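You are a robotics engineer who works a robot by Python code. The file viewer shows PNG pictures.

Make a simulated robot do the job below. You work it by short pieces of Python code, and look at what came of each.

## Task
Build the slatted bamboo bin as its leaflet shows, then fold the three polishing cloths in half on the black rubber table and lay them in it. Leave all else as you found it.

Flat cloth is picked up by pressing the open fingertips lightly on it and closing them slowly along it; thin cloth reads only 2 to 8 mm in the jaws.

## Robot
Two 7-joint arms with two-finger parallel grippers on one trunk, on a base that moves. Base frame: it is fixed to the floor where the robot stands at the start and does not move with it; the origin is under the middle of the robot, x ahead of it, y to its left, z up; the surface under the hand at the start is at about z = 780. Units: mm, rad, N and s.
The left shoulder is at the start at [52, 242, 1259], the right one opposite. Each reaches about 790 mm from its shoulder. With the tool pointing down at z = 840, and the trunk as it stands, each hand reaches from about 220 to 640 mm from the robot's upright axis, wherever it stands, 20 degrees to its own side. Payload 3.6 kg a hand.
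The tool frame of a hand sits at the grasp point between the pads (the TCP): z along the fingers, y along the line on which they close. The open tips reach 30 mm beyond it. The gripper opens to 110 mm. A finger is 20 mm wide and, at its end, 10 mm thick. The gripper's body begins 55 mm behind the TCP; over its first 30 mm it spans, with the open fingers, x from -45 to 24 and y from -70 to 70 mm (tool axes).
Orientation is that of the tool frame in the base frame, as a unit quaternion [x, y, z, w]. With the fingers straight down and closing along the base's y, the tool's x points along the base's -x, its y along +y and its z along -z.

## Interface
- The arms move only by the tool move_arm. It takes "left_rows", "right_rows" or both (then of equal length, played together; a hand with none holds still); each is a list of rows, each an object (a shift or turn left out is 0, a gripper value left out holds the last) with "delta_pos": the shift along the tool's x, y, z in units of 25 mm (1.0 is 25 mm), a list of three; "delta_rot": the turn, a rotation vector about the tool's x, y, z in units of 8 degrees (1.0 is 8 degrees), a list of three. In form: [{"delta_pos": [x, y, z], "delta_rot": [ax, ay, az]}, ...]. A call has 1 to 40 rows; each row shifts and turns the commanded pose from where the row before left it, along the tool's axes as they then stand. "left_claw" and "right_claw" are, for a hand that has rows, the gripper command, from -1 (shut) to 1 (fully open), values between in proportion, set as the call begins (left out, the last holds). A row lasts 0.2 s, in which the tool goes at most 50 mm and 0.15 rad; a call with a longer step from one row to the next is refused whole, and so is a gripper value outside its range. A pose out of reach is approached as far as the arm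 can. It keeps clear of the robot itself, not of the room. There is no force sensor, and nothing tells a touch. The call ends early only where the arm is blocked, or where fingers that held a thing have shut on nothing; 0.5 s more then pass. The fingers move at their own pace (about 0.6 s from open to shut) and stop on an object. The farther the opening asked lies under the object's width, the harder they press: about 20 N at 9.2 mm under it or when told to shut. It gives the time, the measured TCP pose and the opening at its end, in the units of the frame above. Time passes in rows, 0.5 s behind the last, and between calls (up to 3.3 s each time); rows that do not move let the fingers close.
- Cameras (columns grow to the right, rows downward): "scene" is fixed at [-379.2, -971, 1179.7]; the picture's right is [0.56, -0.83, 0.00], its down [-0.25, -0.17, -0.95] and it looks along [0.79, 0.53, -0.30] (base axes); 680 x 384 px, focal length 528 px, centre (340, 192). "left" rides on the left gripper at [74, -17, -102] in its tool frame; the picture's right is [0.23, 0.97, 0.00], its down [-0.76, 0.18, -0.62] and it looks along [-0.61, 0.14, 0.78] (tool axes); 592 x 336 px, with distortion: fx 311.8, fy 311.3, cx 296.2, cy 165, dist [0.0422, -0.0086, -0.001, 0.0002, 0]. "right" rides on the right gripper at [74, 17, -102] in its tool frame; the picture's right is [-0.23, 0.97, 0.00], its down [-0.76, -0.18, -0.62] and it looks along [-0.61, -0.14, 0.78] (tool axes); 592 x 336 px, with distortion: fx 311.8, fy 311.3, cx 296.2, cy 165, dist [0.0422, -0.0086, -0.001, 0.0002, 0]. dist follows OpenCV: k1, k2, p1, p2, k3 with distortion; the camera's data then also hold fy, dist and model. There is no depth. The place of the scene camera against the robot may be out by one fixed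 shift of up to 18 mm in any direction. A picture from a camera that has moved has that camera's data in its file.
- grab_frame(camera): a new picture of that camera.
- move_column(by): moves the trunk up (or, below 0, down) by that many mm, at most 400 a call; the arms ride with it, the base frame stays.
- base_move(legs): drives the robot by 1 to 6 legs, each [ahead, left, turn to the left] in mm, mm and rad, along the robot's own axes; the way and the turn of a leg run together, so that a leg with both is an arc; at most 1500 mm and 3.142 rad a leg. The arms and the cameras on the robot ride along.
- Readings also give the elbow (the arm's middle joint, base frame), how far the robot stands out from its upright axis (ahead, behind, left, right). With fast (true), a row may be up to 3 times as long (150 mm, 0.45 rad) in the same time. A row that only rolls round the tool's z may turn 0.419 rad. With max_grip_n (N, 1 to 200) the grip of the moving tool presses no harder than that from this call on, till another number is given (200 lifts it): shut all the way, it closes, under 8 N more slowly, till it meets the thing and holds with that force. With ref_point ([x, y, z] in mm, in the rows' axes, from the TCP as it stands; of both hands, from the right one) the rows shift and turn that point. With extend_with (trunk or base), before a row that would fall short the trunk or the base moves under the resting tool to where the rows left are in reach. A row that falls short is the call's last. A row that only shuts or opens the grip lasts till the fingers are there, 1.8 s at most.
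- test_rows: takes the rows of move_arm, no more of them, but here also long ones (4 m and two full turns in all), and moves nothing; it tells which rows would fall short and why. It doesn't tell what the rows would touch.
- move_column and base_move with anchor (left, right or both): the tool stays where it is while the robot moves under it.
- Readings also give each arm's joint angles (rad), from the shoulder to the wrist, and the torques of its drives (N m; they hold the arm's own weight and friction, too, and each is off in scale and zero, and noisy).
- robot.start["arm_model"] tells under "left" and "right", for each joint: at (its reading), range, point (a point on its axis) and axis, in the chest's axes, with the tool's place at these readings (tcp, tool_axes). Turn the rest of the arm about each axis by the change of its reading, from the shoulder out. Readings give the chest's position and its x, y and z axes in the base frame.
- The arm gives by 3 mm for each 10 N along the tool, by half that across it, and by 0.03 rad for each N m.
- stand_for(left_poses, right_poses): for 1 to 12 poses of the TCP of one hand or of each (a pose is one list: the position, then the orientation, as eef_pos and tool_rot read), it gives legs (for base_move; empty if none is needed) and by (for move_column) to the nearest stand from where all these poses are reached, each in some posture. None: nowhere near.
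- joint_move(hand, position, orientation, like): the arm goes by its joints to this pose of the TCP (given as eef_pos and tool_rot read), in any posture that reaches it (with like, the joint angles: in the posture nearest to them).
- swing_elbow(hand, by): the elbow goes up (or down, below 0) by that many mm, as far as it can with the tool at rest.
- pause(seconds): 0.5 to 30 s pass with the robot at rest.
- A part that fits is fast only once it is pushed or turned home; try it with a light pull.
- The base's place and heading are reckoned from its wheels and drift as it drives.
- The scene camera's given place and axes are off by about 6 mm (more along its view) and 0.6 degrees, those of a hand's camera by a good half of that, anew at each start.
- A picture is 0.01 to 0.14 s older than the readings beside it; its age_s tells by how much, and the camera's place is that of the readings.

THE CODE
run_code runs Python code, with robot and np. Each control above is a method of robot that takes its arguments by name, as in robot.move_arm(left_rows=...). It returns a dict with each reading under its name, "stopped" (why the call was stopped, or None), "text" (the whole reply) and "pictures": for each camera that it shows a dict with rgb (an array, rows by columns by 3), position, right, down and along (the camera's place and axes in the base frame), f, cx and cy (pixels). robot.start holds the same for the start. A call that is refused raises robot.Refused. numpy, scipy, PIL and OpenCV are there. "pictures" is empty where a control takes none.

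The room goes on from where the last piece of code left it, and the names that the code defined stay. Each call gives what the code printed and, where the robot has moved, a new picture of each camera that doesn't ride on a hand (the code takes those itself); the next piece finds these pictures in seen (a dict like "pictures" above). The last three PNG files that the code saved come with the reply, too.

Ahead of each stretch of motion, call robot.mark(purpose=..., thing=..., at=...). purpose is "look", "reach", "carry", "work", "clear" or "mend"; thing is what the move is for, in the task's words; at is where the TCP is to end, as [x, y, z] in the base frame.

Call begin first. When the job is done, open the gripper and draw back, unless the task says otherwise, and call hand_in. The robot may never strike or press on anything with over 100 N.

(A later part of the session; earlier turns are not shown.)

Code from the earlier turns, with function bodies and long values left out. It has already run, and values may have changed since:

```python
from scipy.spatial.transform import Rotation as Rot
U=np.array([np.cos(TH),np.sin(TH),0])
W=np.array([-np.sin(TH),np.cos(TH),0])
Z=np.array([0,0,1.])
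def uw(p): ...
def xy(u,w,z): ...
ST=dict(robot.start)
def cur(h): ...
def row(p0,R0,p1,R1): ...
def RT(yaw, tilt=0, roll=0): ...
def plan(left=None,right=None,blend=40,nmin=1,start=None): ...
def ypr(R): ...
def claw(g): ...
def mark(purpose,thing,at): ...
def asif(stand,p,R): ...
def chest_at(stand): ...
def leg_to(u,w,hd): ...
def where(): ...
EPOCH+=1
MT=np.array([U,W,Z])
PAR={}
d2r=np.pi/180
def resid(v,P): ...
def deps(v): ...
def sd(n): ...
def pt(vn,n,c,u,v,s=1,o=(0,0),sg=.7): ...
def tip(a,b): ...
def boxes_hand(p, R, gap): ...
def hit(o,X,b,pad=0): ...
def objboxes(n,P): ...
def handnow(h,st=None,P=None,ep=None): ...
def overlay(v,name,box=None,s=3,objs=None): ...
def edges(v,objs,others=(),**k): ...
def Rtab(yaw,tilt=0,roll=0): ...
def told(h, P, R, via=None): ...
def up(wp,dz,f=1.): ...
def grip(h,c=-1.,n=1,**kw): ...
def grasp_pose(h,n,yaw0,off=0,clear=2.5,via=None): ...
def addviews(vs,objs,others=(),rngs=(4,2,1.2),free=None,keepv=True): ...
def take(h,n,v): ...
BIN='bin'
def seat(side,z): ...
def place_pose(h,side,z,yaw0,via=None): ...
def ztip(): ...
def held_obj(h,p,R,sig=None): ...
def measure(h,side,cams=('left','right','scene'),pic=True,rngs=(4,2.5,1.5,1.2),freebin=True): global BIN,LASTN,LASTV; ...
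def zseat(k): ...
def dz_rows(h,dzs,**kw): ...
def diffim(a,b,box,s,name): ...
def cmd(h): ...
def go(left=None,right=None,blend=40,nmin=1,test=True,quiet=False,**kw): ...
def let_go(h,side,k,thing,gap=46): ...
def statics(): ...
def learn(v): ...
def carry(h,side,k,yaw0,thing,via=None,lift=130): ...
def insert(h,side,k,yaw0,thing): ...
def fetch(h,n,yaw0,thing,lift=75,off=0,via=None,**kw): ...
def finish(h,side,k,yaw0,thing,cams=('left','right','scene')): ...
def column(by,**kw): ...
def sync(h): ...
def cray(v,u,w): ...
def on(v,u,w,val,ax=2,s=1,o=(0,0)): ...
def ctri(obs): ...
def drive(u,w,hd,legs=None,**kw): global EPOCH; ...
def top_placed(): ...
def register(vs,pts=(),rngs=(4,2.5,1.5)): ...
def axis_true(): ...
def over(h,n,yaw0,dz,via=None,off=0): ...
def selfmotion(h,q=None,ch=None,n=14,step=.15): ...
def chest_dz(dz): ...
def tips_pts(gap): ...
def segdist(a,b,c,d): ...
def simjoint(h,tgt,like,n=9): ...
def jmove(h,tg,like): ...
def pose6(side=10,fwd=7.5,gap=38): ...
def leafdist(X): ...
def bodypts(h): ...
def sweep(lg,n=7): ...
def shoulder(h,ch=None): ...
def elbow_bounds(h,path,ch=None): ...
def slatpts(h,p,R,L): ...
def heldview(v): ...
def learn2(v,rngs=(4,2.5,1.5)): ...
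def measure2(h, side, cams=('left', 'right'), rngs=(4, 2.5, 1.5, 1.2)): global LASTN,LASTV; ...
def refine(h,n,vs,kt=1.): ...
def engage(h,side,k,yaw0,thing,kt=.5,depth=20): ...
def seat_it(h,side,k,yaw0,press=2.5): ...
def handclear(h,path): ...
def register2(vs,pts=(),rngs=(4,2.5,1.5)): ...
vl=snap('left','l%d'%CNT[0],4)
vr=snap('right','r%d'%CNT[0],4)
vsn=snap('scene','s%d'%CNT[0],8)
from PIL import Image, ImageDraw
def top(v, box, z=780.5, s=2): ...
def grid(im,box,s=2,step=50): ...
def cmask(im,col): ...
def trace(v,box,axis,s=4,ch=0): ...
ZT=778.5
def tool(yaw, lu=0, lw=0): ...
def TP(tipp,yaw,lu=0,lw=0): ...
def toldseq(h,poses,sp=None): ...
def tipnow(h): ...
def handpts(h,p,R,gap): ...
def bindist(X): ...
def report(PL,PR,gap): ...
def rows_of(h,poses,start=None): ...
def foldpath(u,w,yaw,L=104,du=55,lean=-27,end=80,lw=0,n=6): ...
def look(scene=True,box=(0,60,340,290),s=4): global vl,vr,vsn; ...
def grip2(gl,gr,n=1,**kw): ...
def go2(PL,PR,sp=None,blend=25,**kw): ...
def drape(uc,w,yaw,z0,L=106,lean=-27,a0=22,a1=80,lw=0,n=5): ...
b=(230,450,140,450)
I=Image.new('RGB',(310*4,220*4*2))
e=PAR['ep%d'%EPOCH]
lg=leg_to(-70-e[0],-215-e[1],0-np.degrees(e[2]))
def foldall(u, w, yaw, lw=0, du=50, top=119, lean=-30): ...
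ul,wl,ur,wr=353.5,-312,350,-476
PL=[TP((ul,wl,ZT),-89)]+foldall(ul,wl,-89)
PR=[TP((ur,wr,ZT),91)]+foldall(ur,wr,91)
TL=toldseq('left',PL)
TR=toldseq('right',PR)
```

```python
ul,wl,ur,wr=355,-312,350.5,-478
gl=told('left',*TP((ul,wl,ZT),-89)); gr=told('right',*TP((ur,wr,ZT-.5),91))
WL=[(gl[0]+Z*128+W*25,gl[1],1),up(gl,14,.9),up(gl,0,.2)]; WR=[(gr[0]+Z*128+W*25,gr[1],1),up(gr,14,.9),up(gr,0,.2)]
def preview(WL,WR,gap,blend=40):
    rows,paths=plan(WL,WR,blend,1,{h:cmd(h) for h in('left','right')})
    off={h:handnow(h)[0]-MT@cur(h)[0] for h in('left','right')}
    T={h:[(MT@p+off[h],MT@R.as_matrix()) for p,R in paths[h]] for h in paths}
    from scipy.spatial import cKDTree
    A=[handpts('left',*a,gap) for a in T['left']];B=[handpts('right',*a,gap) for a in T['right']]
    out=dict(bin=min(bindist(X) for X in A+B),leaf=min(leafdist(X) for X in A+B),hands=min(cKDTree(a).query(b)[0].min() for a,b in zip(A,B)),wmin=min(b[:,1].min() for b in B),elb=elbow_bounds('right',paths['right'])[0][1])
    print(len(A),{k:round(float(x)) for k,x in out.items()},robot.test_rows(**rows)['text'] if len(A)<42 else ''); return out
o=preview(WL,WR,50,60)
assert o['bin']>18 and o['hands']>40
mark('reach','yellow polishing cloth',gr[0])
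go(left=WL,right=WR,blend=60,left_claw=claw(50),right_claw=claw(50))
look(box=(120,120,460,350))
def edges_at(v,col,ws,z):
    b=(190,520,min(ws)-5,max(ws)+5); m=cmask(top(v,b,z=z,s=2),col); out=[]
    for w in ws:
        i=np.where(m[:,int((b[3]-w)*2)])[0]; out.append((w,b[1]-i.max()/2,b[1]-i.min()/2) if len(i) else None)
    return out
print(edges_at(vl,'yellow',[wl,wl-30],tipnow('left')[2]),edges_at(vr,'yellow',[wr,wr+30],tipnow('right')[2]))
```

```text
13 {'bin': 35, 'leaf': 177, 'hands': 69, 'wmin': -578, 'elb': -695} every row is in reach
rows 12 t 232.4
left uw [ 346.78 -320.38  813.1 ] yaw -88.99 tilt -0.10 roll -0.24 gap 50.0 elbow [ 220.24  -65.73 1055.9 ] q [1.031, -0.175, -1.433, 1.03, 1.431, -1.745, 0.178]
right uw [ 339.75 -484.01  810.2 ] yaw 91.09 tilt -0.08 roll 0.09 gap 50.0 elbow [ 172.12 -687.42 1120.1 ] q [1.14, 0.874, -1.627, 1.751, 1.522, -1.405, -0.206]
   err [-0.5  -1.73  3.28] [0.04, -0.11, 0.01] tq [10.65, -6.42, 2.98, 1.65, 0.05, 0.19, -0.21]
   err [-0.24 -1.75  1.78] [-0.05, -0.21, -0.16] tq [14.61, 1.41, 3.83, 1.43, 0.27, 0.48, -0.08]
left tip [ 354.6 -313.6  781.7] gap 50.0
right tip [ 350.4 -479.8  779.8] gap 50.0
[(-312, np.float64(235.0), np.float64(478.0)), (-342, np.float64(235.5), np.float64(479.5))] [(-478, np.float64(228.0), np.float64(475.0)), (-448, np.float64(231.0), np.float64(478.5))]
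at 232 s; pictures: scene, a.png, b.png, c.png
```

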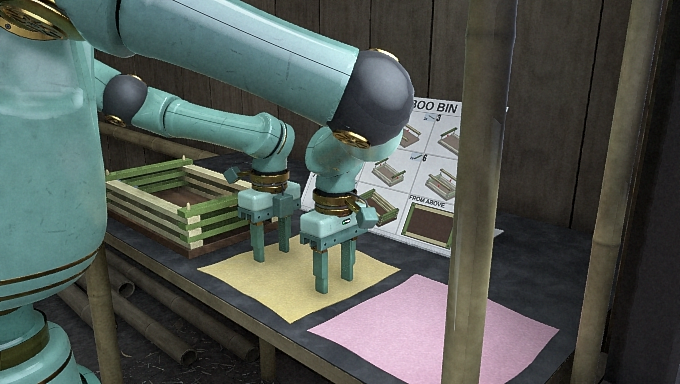

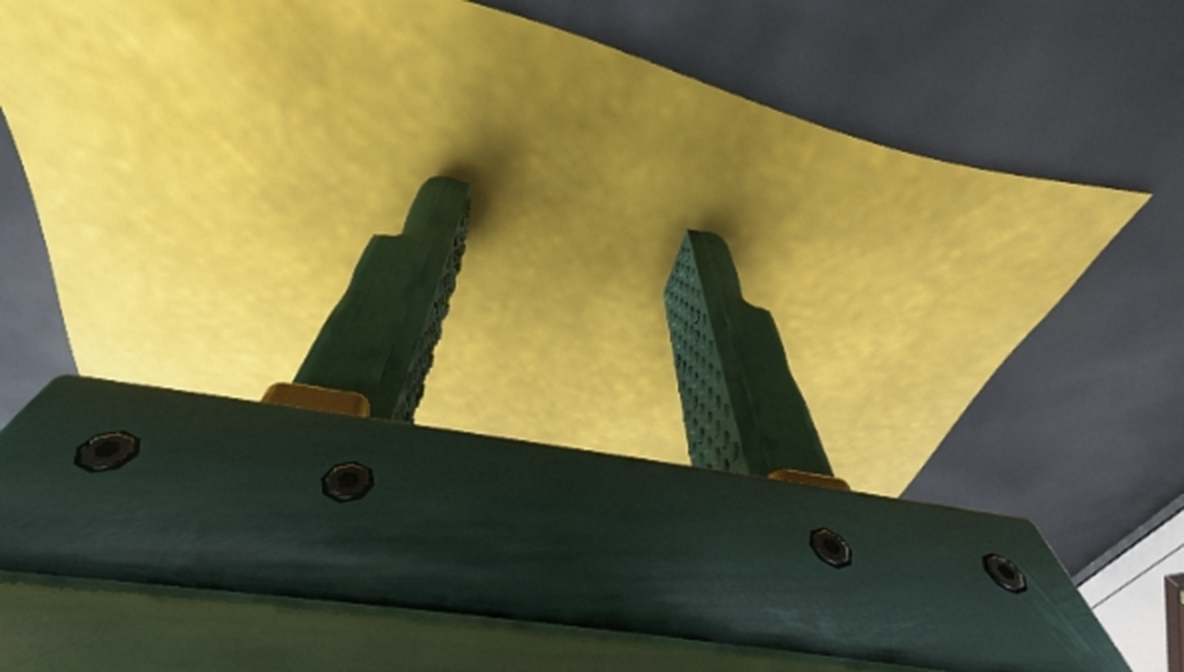

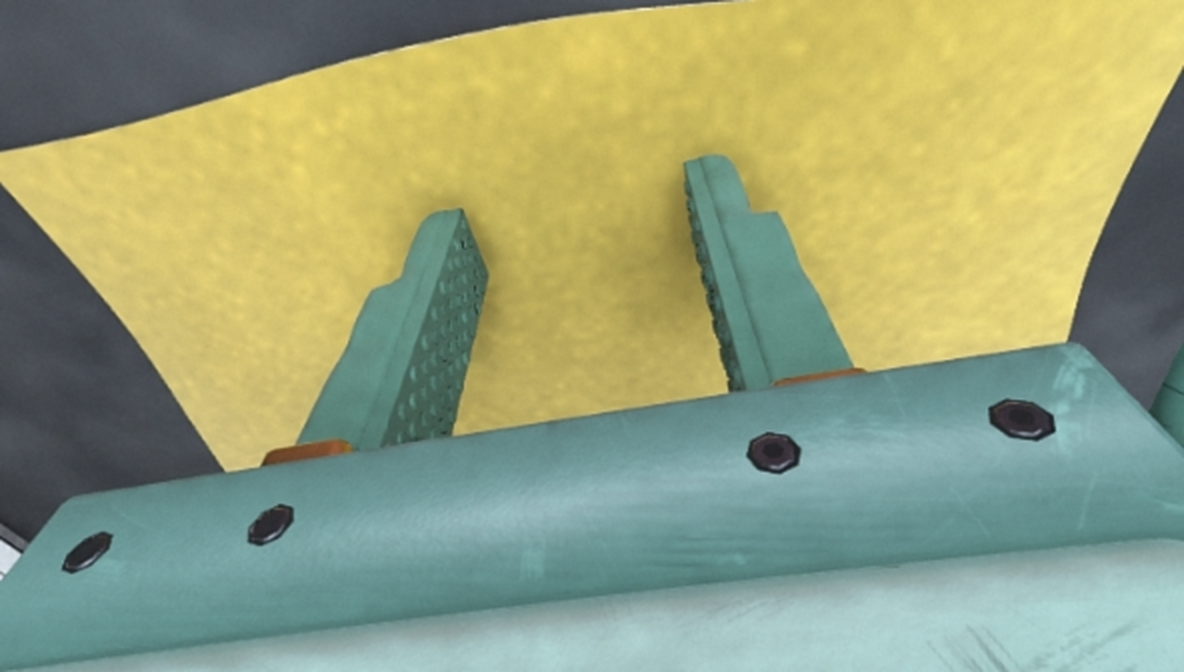

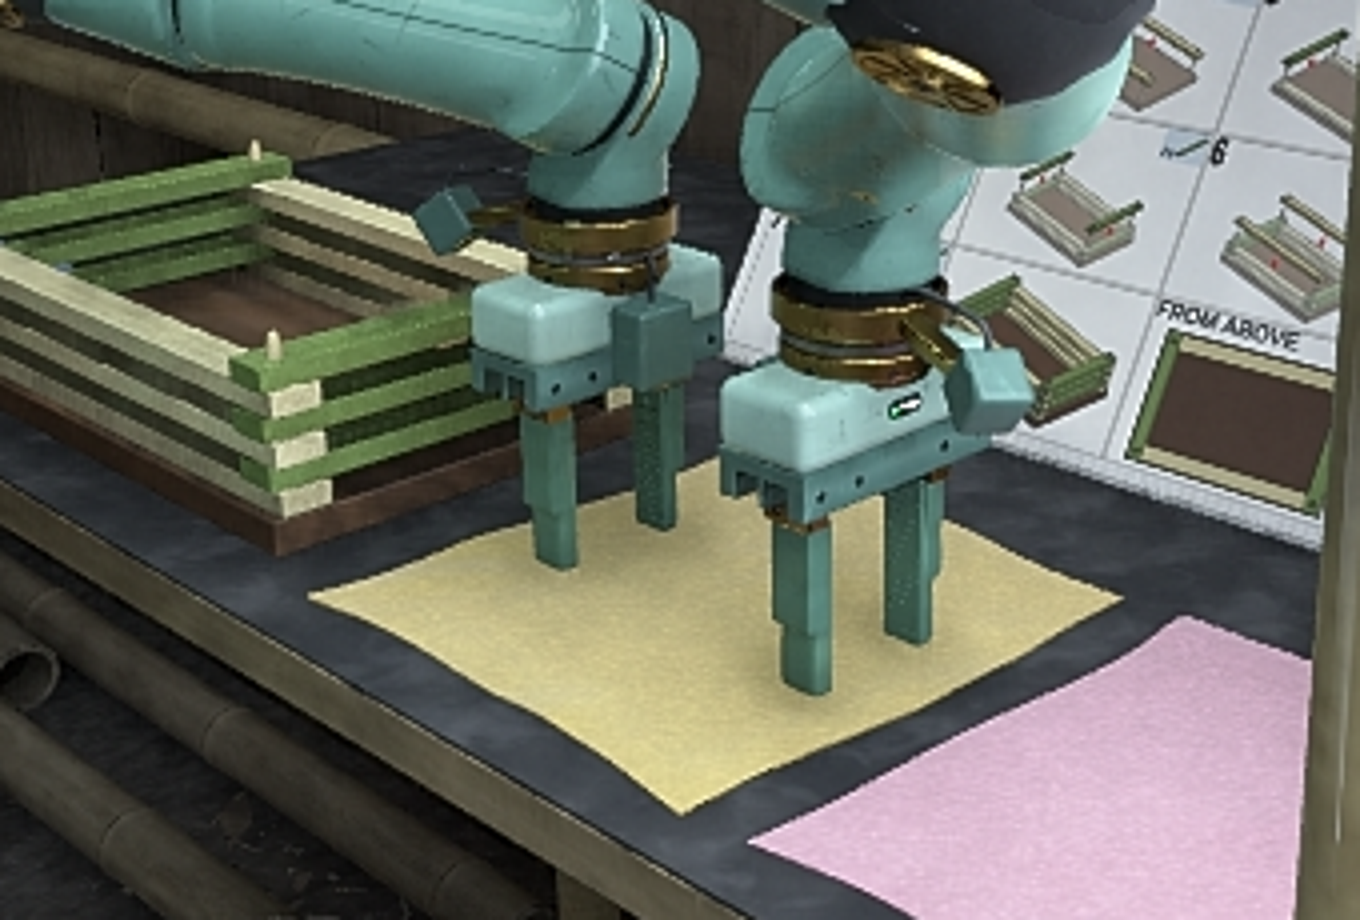

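```python
mark('work','yellow polishing cloth',cur('right')[0])
grip2(-1,-1,max_grip_n=15)
look(box=(120,120,460,350))
print(edges_at(vl,'yellow',[wl,wl-30],tipnow('left')[2]),edges_at(vr,'yellow',[wr,wr+30],tipnow('right')[2]))
if min(ST['left_finger_gap'],ST['right_finger_gap'])>1.5:
    PL=foldall(ul,wl,-89);PR=foldall(ur,wr,91)
    mark('work','yellow polishing cloth',MT.T@PR[-1][0])
    go2(PL,PR,[.5,.55,.5,.3,.45,.5,.5,.5,.45],blend=15)
    look(box=(120,120,460,350))
```

```text
gaps 2.1 2.1 None t 234.5
left tip [ 355.1 -314.   781.7] gap 2.1
right tip [ 349.9 -479.   779.4] gap 2.1
[(-312, np.float64(252.0), np.float64(459.5)), (-342, np.float64(252.0), np.float64(460.5))] [(-478, np.float64(246.5), np.float64(455.5)), (-448, np.float64(248.5), np.float64(460.0))]
rows 15 t 238.5
left uw [ 260.69 -320.44  822.4 ] yaw -89.01 tilt 0.54 roll -30.20 gap 2.1 elbow [ 206.74  -37.43 1028.9 ] q [0.969, -0.082, -1.784, 1.613, 0.99, -1.97, 0.901]
right uw [ 253.65 -482.76  820.6 ] yaw 90.90 tilt -0.30 roll 29.75 gap 2.1 elbow [  89.5  -735.25 1111.  ] q [0.843, 1.115, -1.7, 2.272, 0.496, -1.36, 0.387]
   err [-0.17 -1.53  0.57] [-0.0, 0.05, 0.06] tq [10.95, -6.09, 5.3, 3.22, -0.65, -0.28, -0.19]
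   err [ 0.59 -0.81 -0.02] [0.1, 0.11, -0.14] tq [10.37, 4.73, 2.84, 3.25, -0.32, -0.16, -0.09]
left tip [ 283.  -313.5  794.8] gap 2.1
right tip [ 279.3 -478.8  794.2] gap 2.1
at 239 s; pictures: scene, a.png, b.png, c.png
```

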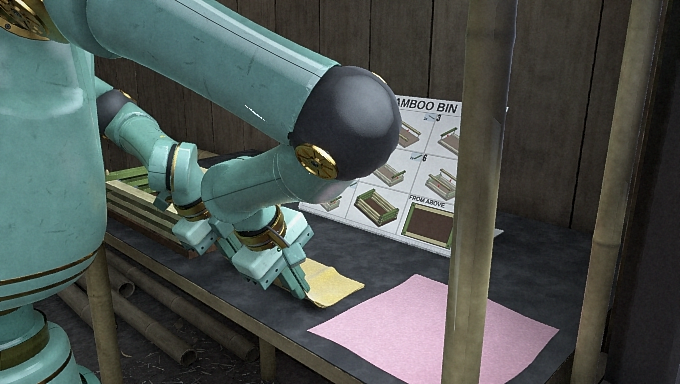

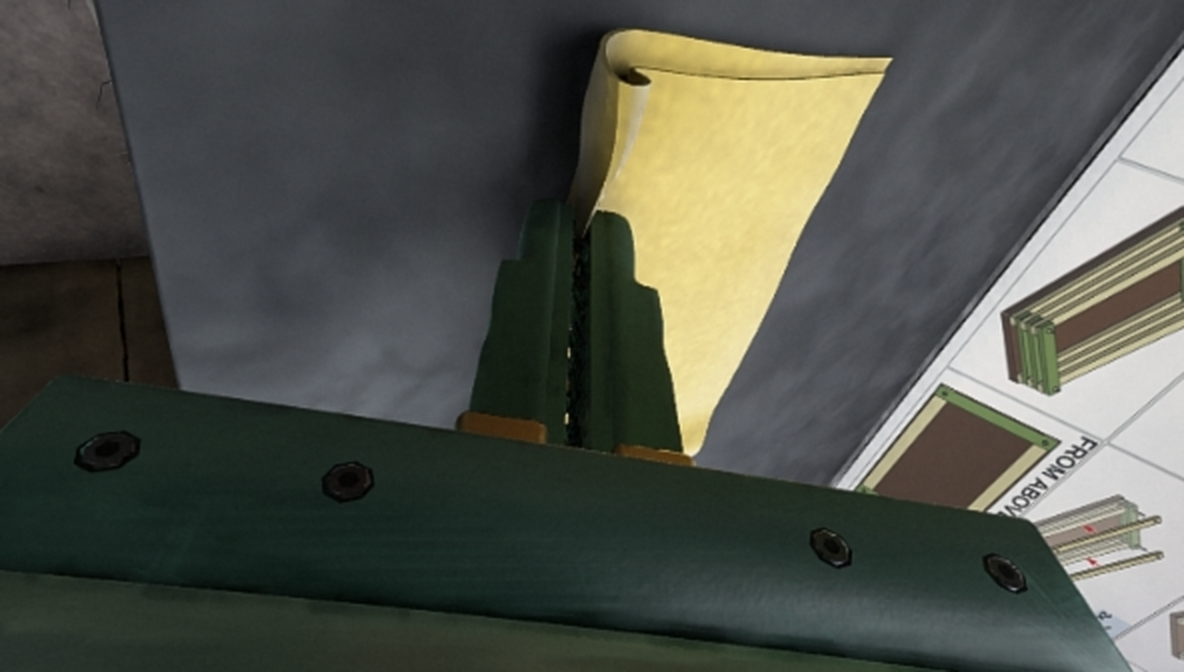

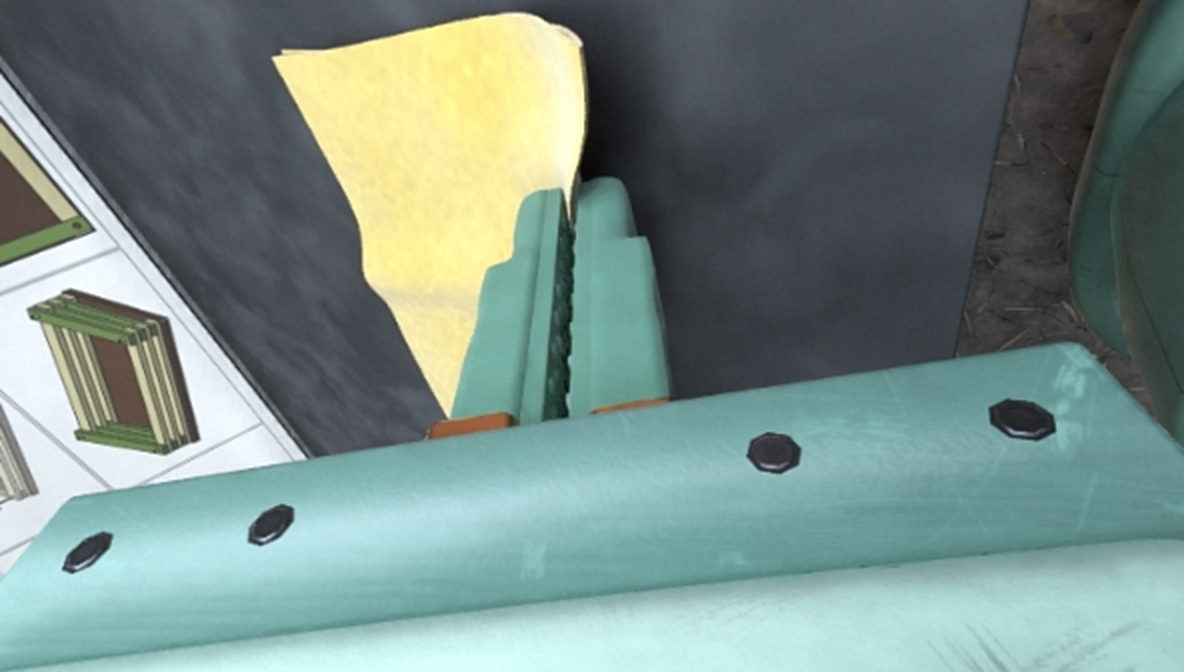

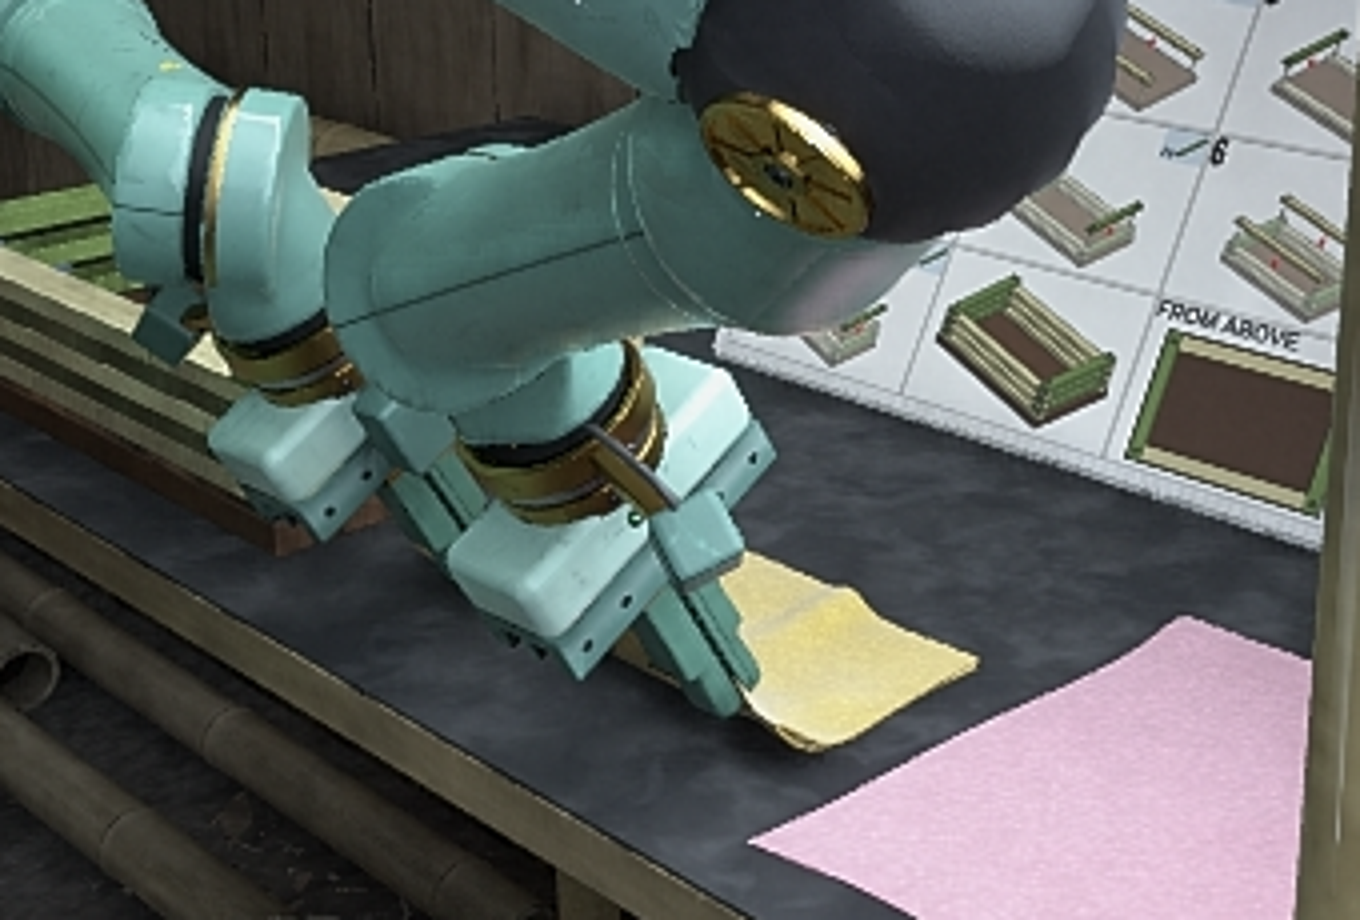

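```python
mark('clear','yellow polishing cloth',cur('right')[0]+Z*90)
grip2(claw(26),claw(26))
def base_pose(P): return MT.T@P[0],Rot.from_matrix(MT.T@P[1])
def tstand2(stand,PL,PR,pre=None):
    out={}
    for h,P in(('left',PL),('right',PR)):
        seq=[cmd(h)]+((pre or {}).get(h) or [])+[asif(stand,*base_pose(p)) for p in P]
        out[h+'_rows']=[row(*seq[i][:2],*seq[i+1][:2]) for i in range(len(seq)-1)]
    return robot.test_rows(**out)['text'].replace('; with extend_with the robot looks for a place from which the rows are in reach','')
where()
LW=9; ul,wl,ur,wr=355.5,-597,351.5,-750
PL=[TP((ul-30,wl,ZT+110),-89,0,LW),TP((ul,wl,ZT),-89,0,LW)]+foldall(ul,wl,-89,LW); PR=[TP((ur-30,wr,ZT+110),91,0,LW),TP((ur,wr,ZT),91,0,LW)]+foldall(ur,wr,91,LW)
report(PL,PR,26)
pre={h:[(cmd(h)[0]+Z*100+U*40,RT(y))] for h,y in(('left',-90),('right',90))}
for st in[(50,-222,-35,-23),(50,-240,-35,-23),(45,-250,-30,-23),(40,-260,-25,-23),(50,-240,-42,-23),(50,-270,-22,-23),(50,-225,-45,-23)]:
    ch=chest_at(st); a=elbow_bounds('right',[base_pose(p) for p in PR],ch); b=elbow_bounds('left',[base_pose(p) for p in PL],ch)
    print(st,'R elbow w',a[0][1],a[2:],'L',b[2:],tstand2(st,PL,PR,pre))
```

```text
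gaps 26.2 26.2 None t 239.2
base uw [ -76.29 -224.49] hd 0.66 chest [ -41.19 -227.31 1236.6 ] pitch 6.1 out [370.0, 320.0, 300.0, 580.0] travel [-350.0, 413.0]
[ 326. -597.  888.] [ 322. -750.  888.] bin 297 488 leaf 250 hands 57 low 886 wmin -830
[ 356. -597.  778.] [ 352. -750.  778.] bin 267 472 leaf 181 hands 57 low 776 wmin -830
[ 362. -597.  806.] [ 358. -750.  806.] bin 271 475 leaf 189 hands 57 low 803 wmin -830
[ 378. -597.  844.] [ 374. -750.  844.] bin 280 479 leaf 185 hands 57 low 841 wmin -830
[ 404. -597.  890.] [ 400. -750.  890.] bin 298 487 leaf 183 hands 57 low 888 wmin -830
[ 400. -597.  898.] [ 396. -750.  898.] bin 301 489 leaf 190 hands 58 low 894 wmin -830
[ 367. -597.  878.] [ 363. -750.  878.] bin 291 486 leaf 209 hands 57 low 872 wmin -830
[ 342. -597.  864.] [ 338. -750.  864.] bin 285 483 leaf 228 hands 57 low 856 wmin -831
[ 318. -597.  845.] [ 314. -750.  845.] bin 278 480 leaf 245 hands 57 low 834 wmin -832
[ 298. -597.  821.] [ 294. -750.  821.] bin 272 475 leaf 261 hands 57 low 808 wmin -833
[ 284. -597.  794.] [ 280. -750.  794.] bin 269 471 leaf 273 hands 57 low 780 wmin -834
(50, -222, -35, -23) R elbow w -759.0 (426, 536) L (535, 577) left hand would fall short: row 12 (row 12: joint 2 at its end (1 is at the shoulder); short by 26.0 mm and 0.07 rad; no clear posture reaches the last pose from here; it does with the base -71.0 mm ahead and -71.0 to the left; it does with the tool turned by [-0.122, 0.227, -0.035] rad about the base axes)
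(50, -240, -35, -23) R elbow w -777.0 (415, 527) L (517, 561) every row is in reach
(45, -250, -30, -23) R elbow w -795.0 (396, 507) L (526, 571) left hand would fall short: row 12 (row 12: joint 2 at its end (1 is at the shoulder); short by 22.0 mm and 0.07 rad; no clear posture reaches the last pose from here; it does with the base -71.0 mm ahead and -71.0 to the left; it does with the tool turned by [-0.105, 0.244, -0.035] rad about the base axes)
(40, -260, -25, -23) R elbow w -811.0 (377, 488) L (535, 580) left hand would fall short: row 11, 12 (row 11: joint 2 at its end (1 is at the shoulder); short by 11.0 mm and 0.035 rad; no clear posture reaches the last pose from here; it does with the base -71.0 mm ahead and -71.0 to the left; it does with the tool turned by [-0.209, 0.105, -0.122] rad about the base axes)
(50, -240, -42, -23) R elbow w -760.0 (440, 555) L (492, 542) every row is in reach
(50, -270, -22, -23) R elbow w -825.0 (357, 466) L (533, 578) left hand would fall short: row 11, 12 (row 11: joint 2 at its end (1 is at the shoulder); short by 28.0 mm and 0.087 rad; no clear posture reaches the last pose from here; it does with the base -71.0 mm ahead and -71.0 to the left; it does with the tool turned by [-0.436, -0.157, -0.262] rad about the base axes)
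(50, -225, -45, -23) R elbow w -737.0 (460, 575) L (495, 547) every row is in reach
at 239 s; pictures: scene
```

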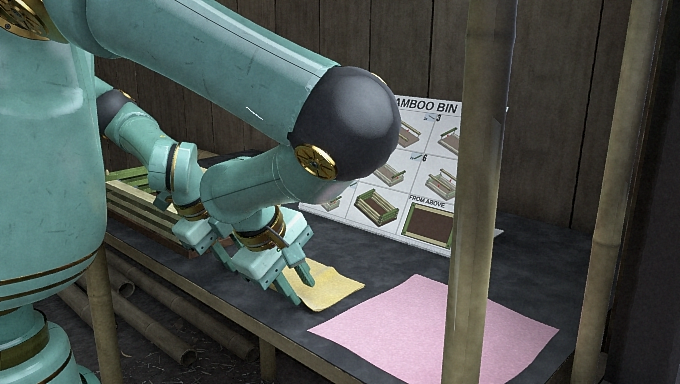

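```python
e=PAR['ep%d'%EPOCH]; SP=(50-e[0],-240-e[1],-42-np.degrees(e[2]),-23)
tl=asif(SP[:3]+(0,),*base_pose(TP((325,-527,ZT+135),-95,0,4))); tr=asif(SP[:3]+(0,),*base_pose(TP((315,-685,ZT+135),85,0,4)))
print(uw(tl[0]),ypr(tl[1]),uw(tr[0]),ypr(tr[1]))
WL=toldseq('left',[TP((275,-312,ZT+50),-89,-25)],[.7])+[tl+(1,)]; WR=toldseq('right',[TP((271,-478,ZT+50),91,-25)],[.7])+[tr+(1,)]
o=preview(WL,WR,26,25)
assert o['bin']>20 and o['hands']>35 and o['leaf']>40
mark('clear','yellow polishing cloth',tr[0])
go(left=WL,right=WR,blend=25)
look(box=(120,120,460,350))
lg=leg_to(*SP[:3]); print(lg); sweep(lg,7)
```

```text
[ 321.98 -235.55  943.43] yaw -52.20 tilt 3.98 roll -0.35 [ 422.01 -358.26  943.43] yaw 127.80 tilt -3.98 roll 0.35
10 {'bin': 29, 'leaf': 164, 'hands': 60, 'wmin': -579, 'elb': -739} every row is in reach
rows 9 t 241.6
left uw [ 322.06 -237.16  944.1 ] yaw -52.05 tilt 3.99 roll -0.23 gap 26.2 elbow [ 246.19   49.9  1080.9 ] q [1.134, 0.192, -1.295, 1.763, 1.785, -2.175, 1.272]
right uw [ 422.03 -359.65  943.8 ] yaw 127.69 tilt -3.97 roll 0.50 gap 26.2 elbow [ 260.12 -594.05 1169.8 ] q [1.447, 0.513, -1.571, 1.604, 1.861, -1.796, -0.552]
   err [ 0.08 -1.61  0.67] [-0.06, 0.1, 0.15] tq [14.64, -4.26, 5.91, 2.35, -0.18, 0.01, -0.15]
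   err [ 0.02 -1.39  0.37] [0.08, -0.12, -0.1] tq [22.36, 0.27, 5.36, 0.56, -0.07, 0.09, -0.01]
left tip [ 330.7 -232.   912.5] gap 26.2
right tip [ 433.9 -356.4  913.2] gap 26.2
[119.50312732649125, 21.541736222387254, -0.7471411907604967]
axis [ -76. -224.] l.tip [ 323. -239.  915.] d280 l.elbow [ 246.   49. 1082.] d473 r.tip [ 423. -361.  915.] d196 r.elbow [ 260. -594. 1170.] d470
axis [ -56. -222.] l.tip [ 338. -286.  915.] d268 l.elbow [ 298.    9. 1082.] d415 r.tip [ 422. -420.  915.] d198 r.elbow [ 232. -630. 1170.] d498
axis [ -36. -222.] l.tip [ 348. -334.  915.] d261 l.elbow [ 344.  -36. 1082.] d362 r.tip [ 414. -477.  915.] d206 r.elbow [ 199. -663. 1170.] d530
axis [ -16. -224.] l.tip [ 351. -383.  915.] d259 l.elbow [ 384.  -87. 1082.] d315 r.tip [ 399. -534.  915.] d220 r.elbow [ 162. -691. 1170.] d567
axis [   4. -229.] l.tip [ 348. -433.  915.] d263 l.elbow [ 418. -143. 1082.] d279 r.tip [ 377. -588.  915.] d240 r.elbow [ 123. -714. 1170.] d605
axis [  23. -237.] l.tip [ 339. -481.  915.] d271 l.elbow [ 444. -203. 1082.] d258 r.tip [ 348. -639.  915.] d273 r.elbow [  80. -733. 1170.] d645
axis [  40. -246.] l.tip [ 324. -528.  915.] d286 l.elbow [ 463. -265. 1082.] d243 r.tip [ 314. -686.  915.] d316 r.elbow [  36. -746. 1170.] d686
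at 242 s; pictures: scene, a.png, b.png, c.png
```

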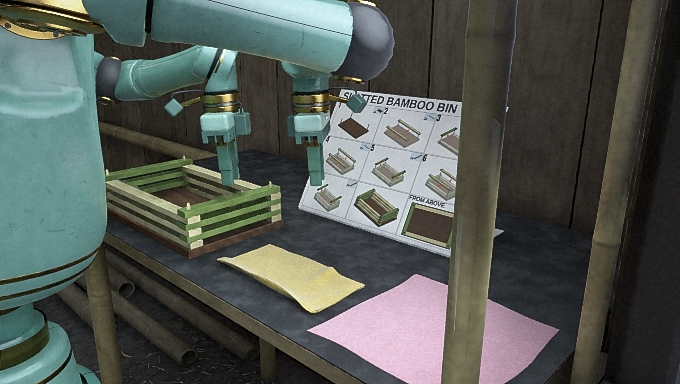

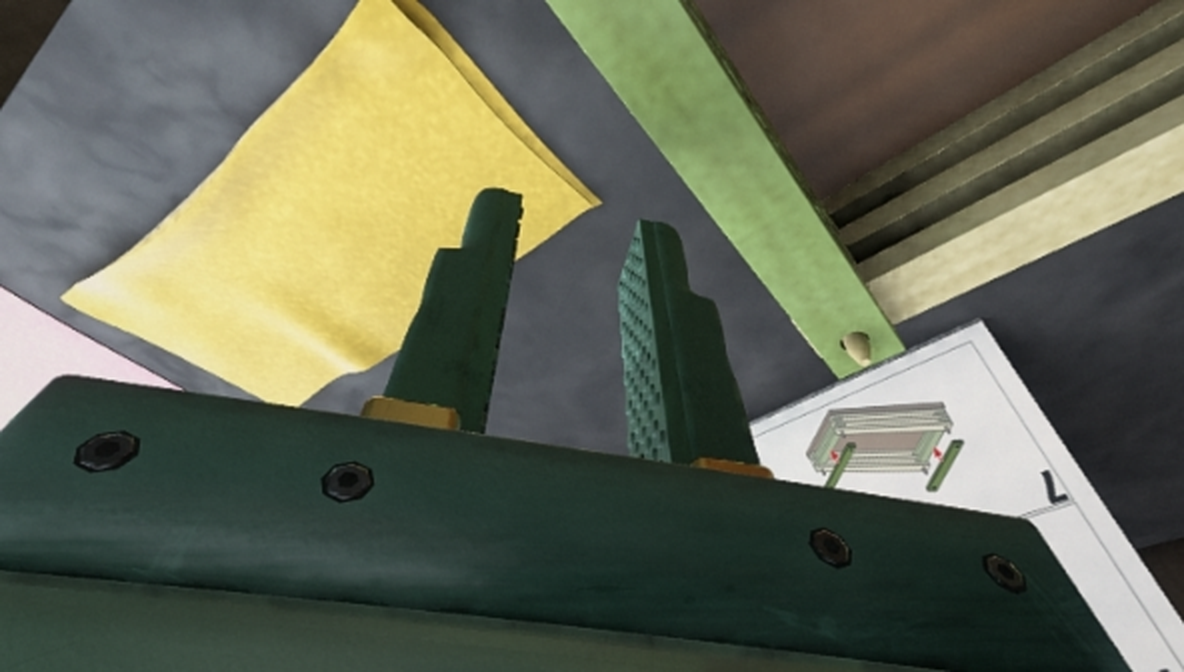

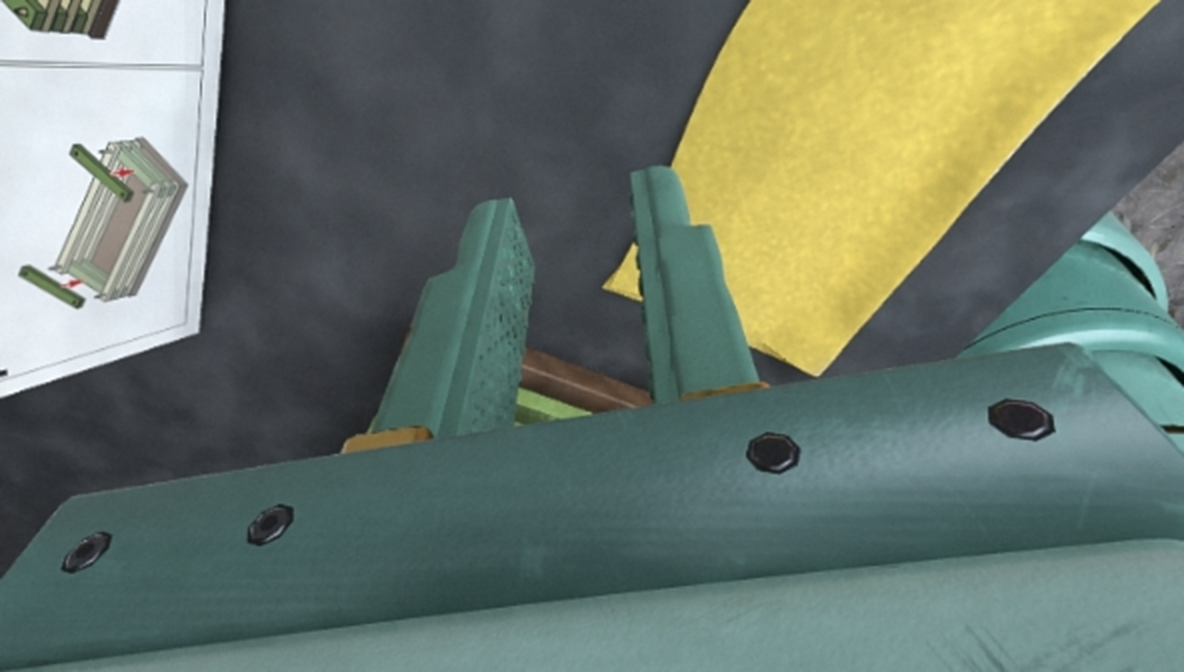

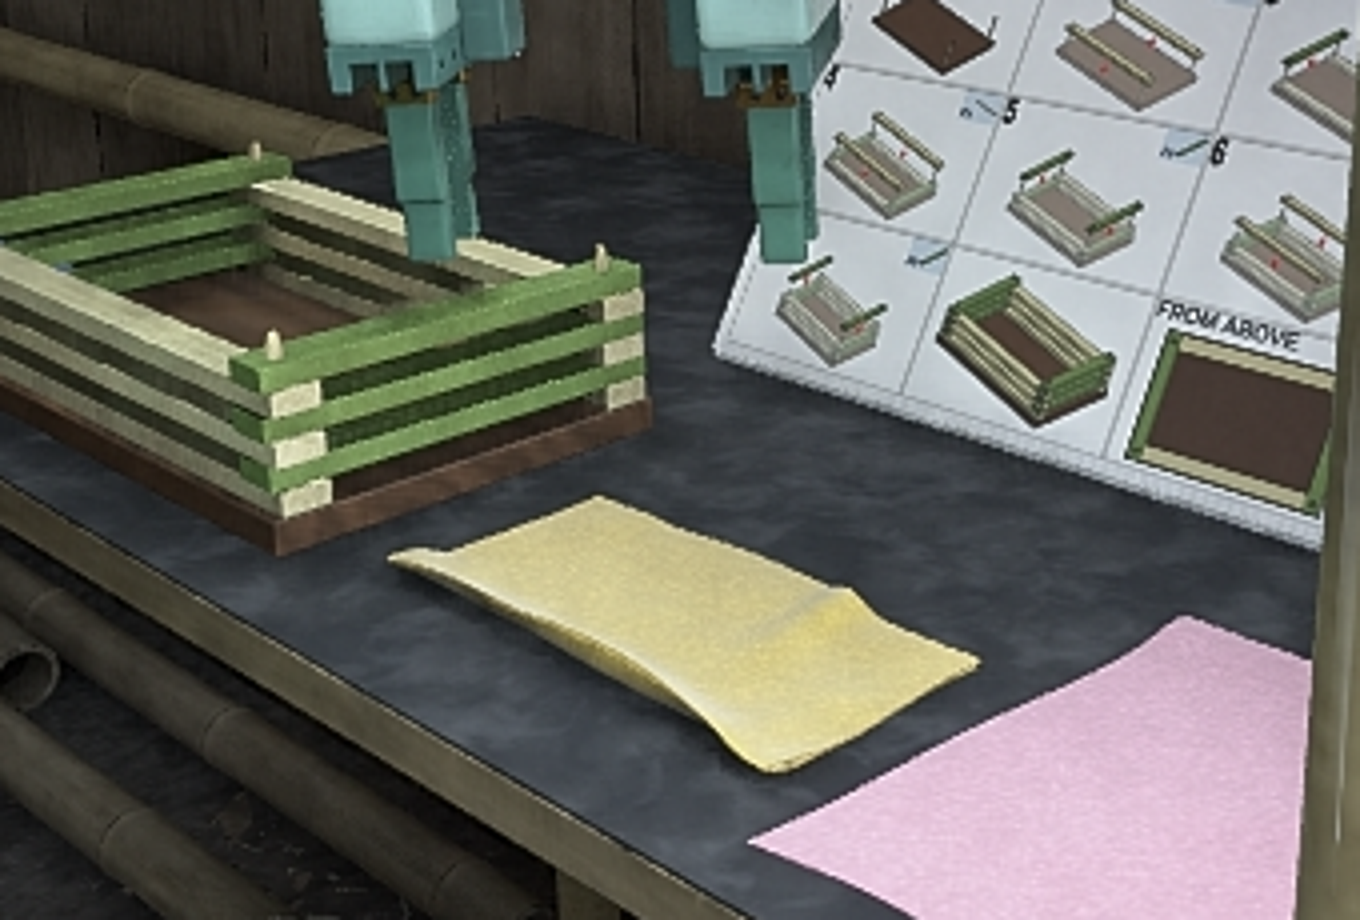

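```python
YV=(vl,vr,vsn)
mark('reach','pink polishing cloth',xy(351,-748,808))
drive(50,-240,-42)
look(False)
b=(180,530,-850,-450)
I=Image.new('RGB',(800*2,700)); I.paste(grid(top(vl,b),b),(0,0)); I.paste(grid(top(vr,b),b),(800,0)); I.save('c.png')
```

```text
[[119.5   21.54  -0.75]]
None
base uw [  39.73 -249.05] hd -42.94 chest [  66.55 -275.81 1237.4 ] pitch 6.1 out [560.0, 320.0, 330.0, 440.0] travel [-351.0, 412.0]
left uw [ 323.75 -532.18  944.5 ] yaw -95.45 tilt 3.95 roll -0.43 gap 26.2 elbow [ 465.55 -271.86 1082.  ] q [1.134, 0.194, -1.297, 1.765, 1.787, -2.175, 1.272]
right uw [ 312.03 -689.99  943.8 ] yaw 84.30 tilt -3.86 roll 0.50 gap 26.2 elbow [  33.31 -749.21 1169.9 ] q [1.445, 0.513, -1.569, 1.606, 1.861, -1.794, -0.552]
left tip [ 332.2 -525.8  912.9] gap 26.2
right tip [ 321.4 -687.1  913.2] gap 26.2
at 244 s; pictures: scene, a.png, b.png, c.png
```

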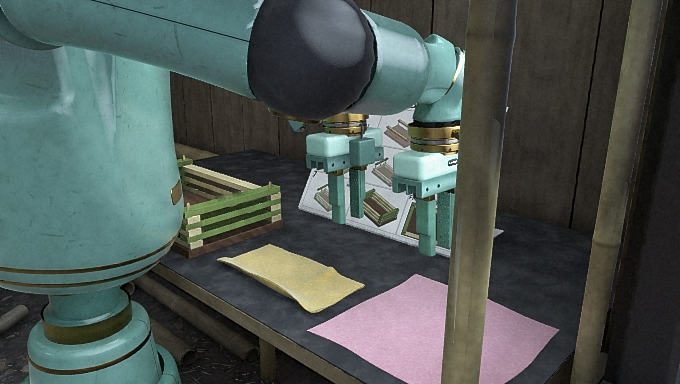

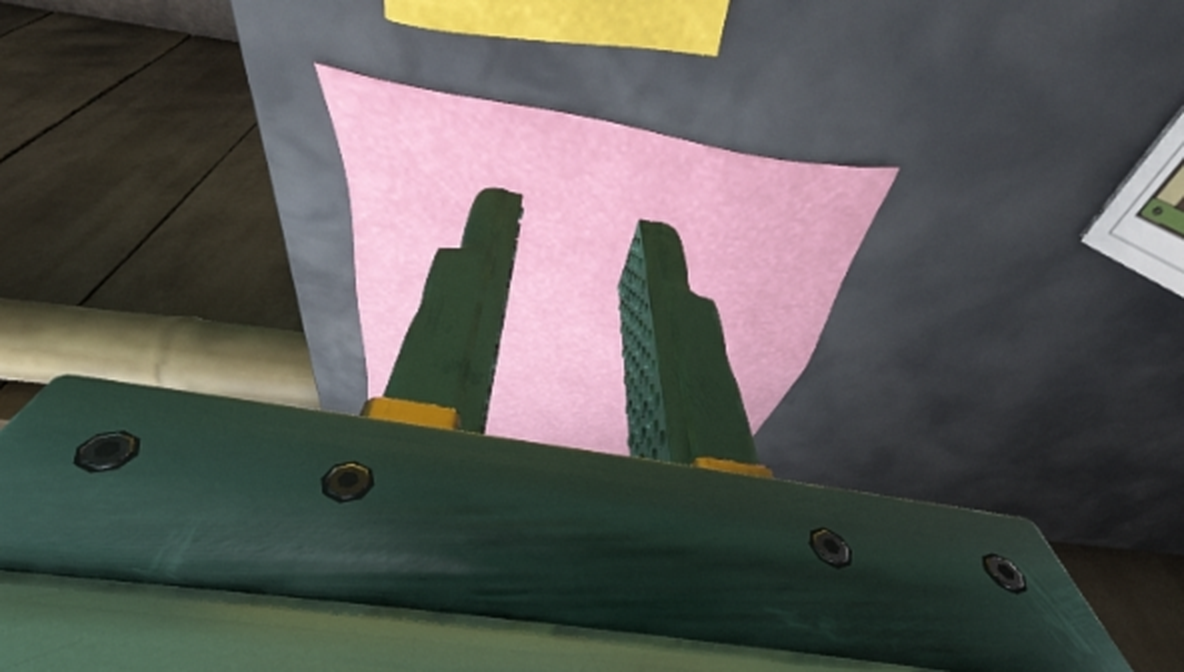

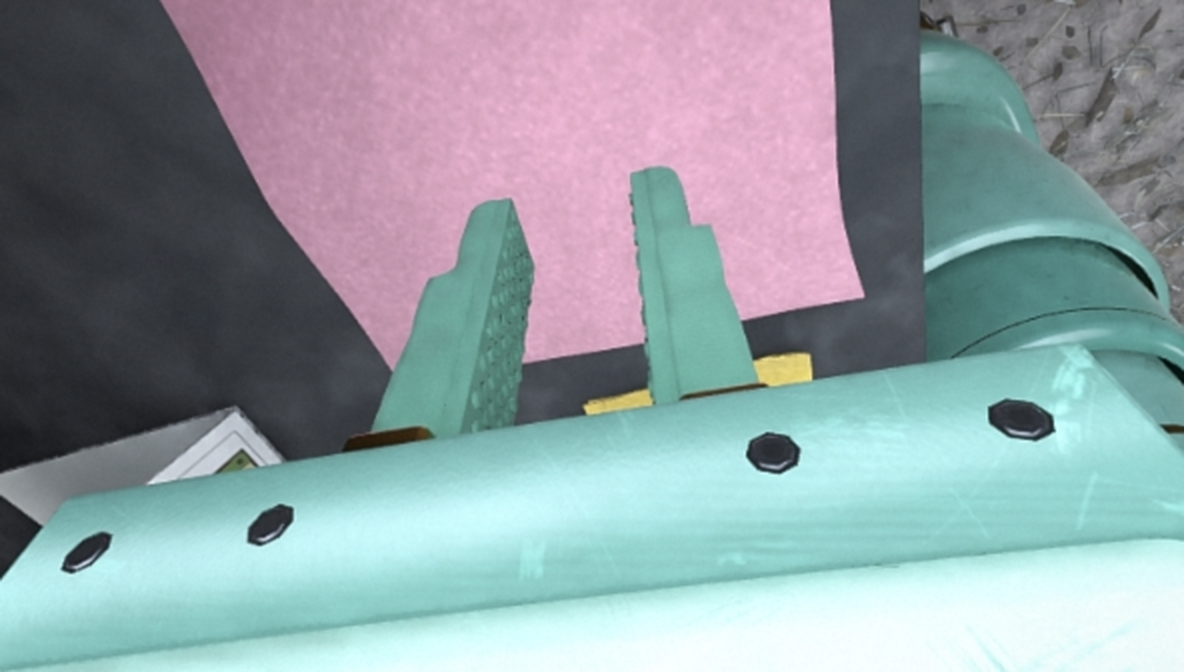

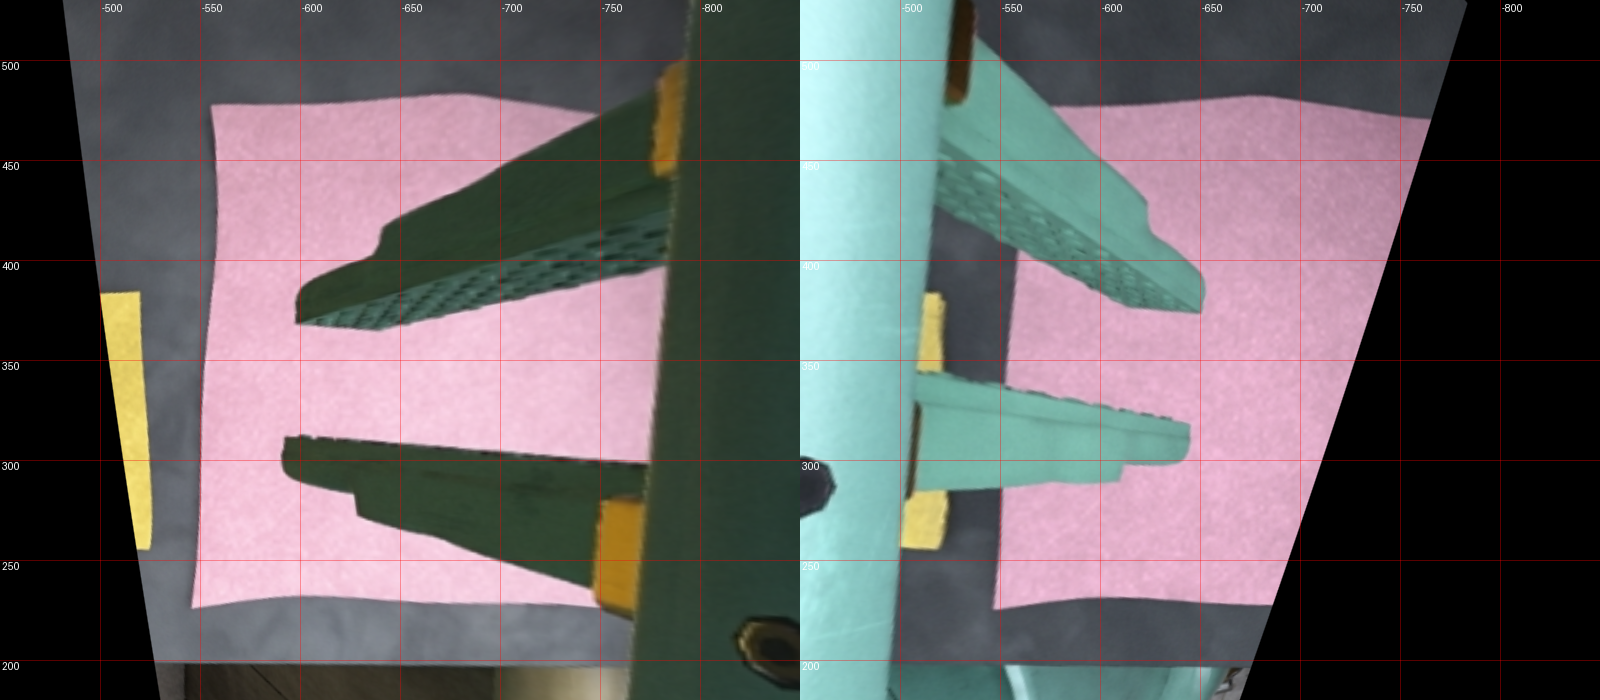

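```python
LW=9; ul,wl,ur,wr=355,-597,349.5,-750
gl=told('left',*TP((ul,wl,ZT+1.8),-92,0,LW)); gr=told('right',*TP((ur,wr,ZT+1.1),88,0,LW))
WL=[up(gl,45,1),up(gl,14,.7),up(gl,0,.2)]; WR=[up(gr,45,1),up(gr,14,.7),up(gr,0,.2)]
o=preview(WL,WR,50,30)
def shiftw(P,dw): return [(p+np.array([0,dw*min(1,(i+1)/3),0]),R) for i,(p,R) in enumerate(P)]
PL=shiftw(foldall(ul,wl,-92,LW),8);PR=shiftw(foldall(ur,wr,88,LW),8)
TL=toldseq('left',PL);TR=toldseq('right',PR)
print(robot.test_rows(left_rows=rows_of('left',[gl]+TL),right_rows=rows_of('right',[gr]+TR))['text'],elbow_bounds('right',[gr]+[t[:2] for t in TR]))
report(PL,PR,26)
assert o['wmin']>-833 and o['hands']>35 and o['elb']>-783
mark('reach','pink polishing cloth',gr[0])
go(left=WL,right=WR,blend=30,left_claw=claw(50),right_claw=claw(50))
look(box=(270,130,620,384))
print(edges_at(vl,'pink',[wl,wl-30],780.5),edges_at(vr,'pink',[wr,wr+30],780.5))
```

```text
7 {'bin': 259, 'leaf': 181, 'hands': 57, 'wmin': -828, 'elb': -752} every row is in reach
every row is in reach (array([-127., -772.,  929.]), array([ 230., -429., 1331.]), 430, 549)
[ 361. -594.  806.] [ 356. -747.  806.] bin 268 472 leaf 188 hands 57 low 803 wmin -826
[ 377. -592.  844.] [ 372. -745.  844.] bin 274 475 leaf 185 hands 57 low 841 wmin -824
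[ 403. -589.  890.] [ 398. -742.  890.] bin 290 480 leaf 182 hands 57 low 888 wmin -821
[ 399. -589.  898.] [ 394. -742.  898.] bin 292 482 leaf 190 hands 57 low 894 wmin -821
[ 367. -589.  878.] [ 361. -742.  878.] bin 283 478 leaf 209 hands 57 low 872 wmin -821
[ 341. -589.  864.] [ 336. -742.  864.] bin 277 474 leaf 228 hands 58 low 856 wmin -822
[ 318. -589.  845.] [ 312. -742.  845.] bin 269 470 leaf 245 hands 58 low 834 wmin -823
[ 297. -589.  821.] [ 292. -742.  821.] bin 264 468 leaf 261 hands 58 low 808 wmin -824
[ 283. -589.  794.] [ 278. -742.  794.] bin 261 465 leaf 273 hands 58 low 780 wmin -825
rows 6 t 245.6
left uw [ 345.98 -600.61  814.4 ] yaw -91.98 tilt 9.34 roll -0.34 gap 50.0 elbow [ 402.06 -287.62 1030.1 ] q [0.927, 0.019, -1.25, 1.227, 1.232, -1.667, 0.742]
right uw [ 340.13 -749.66  811.9 ] yaw 88.36 tilt -9.20 roll 0.14 gap 50.4 elbow [  69.08 -703.   1099.  ] q [1.213, 0.316, -1.55, 1.054, 1.506, -1.499, -1.012]
   err [-0.65 -0.12  2.94] [-0.24, 0.19, 0.01] tq [12.47, -5.63, 3.72, 2.3, -0.17, 0.23, -0.19]
   err [-0.52 -0.16  1.54] [-0.11, 0.08, 0.09] tq [22.46, -1.03, 3.57, 0.47, -0.01, 0.31, -0.07]
left tip [ 354.3 -597.3  783.3] gap 50.0
right tip [ 348.9 -750.2  781.2] gap 50.4
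[(-597, np.float64(234.0), np.float64(477.5)), (-627, np.float64(232.5), np.float64(478.5))] [(-750, np.float64(225.5), np.float64(471.0)), (-720, np.float64(227.5), np.float64(476.0))]
at 246 s; pictures: scene, a.png, b.png, c.png
```

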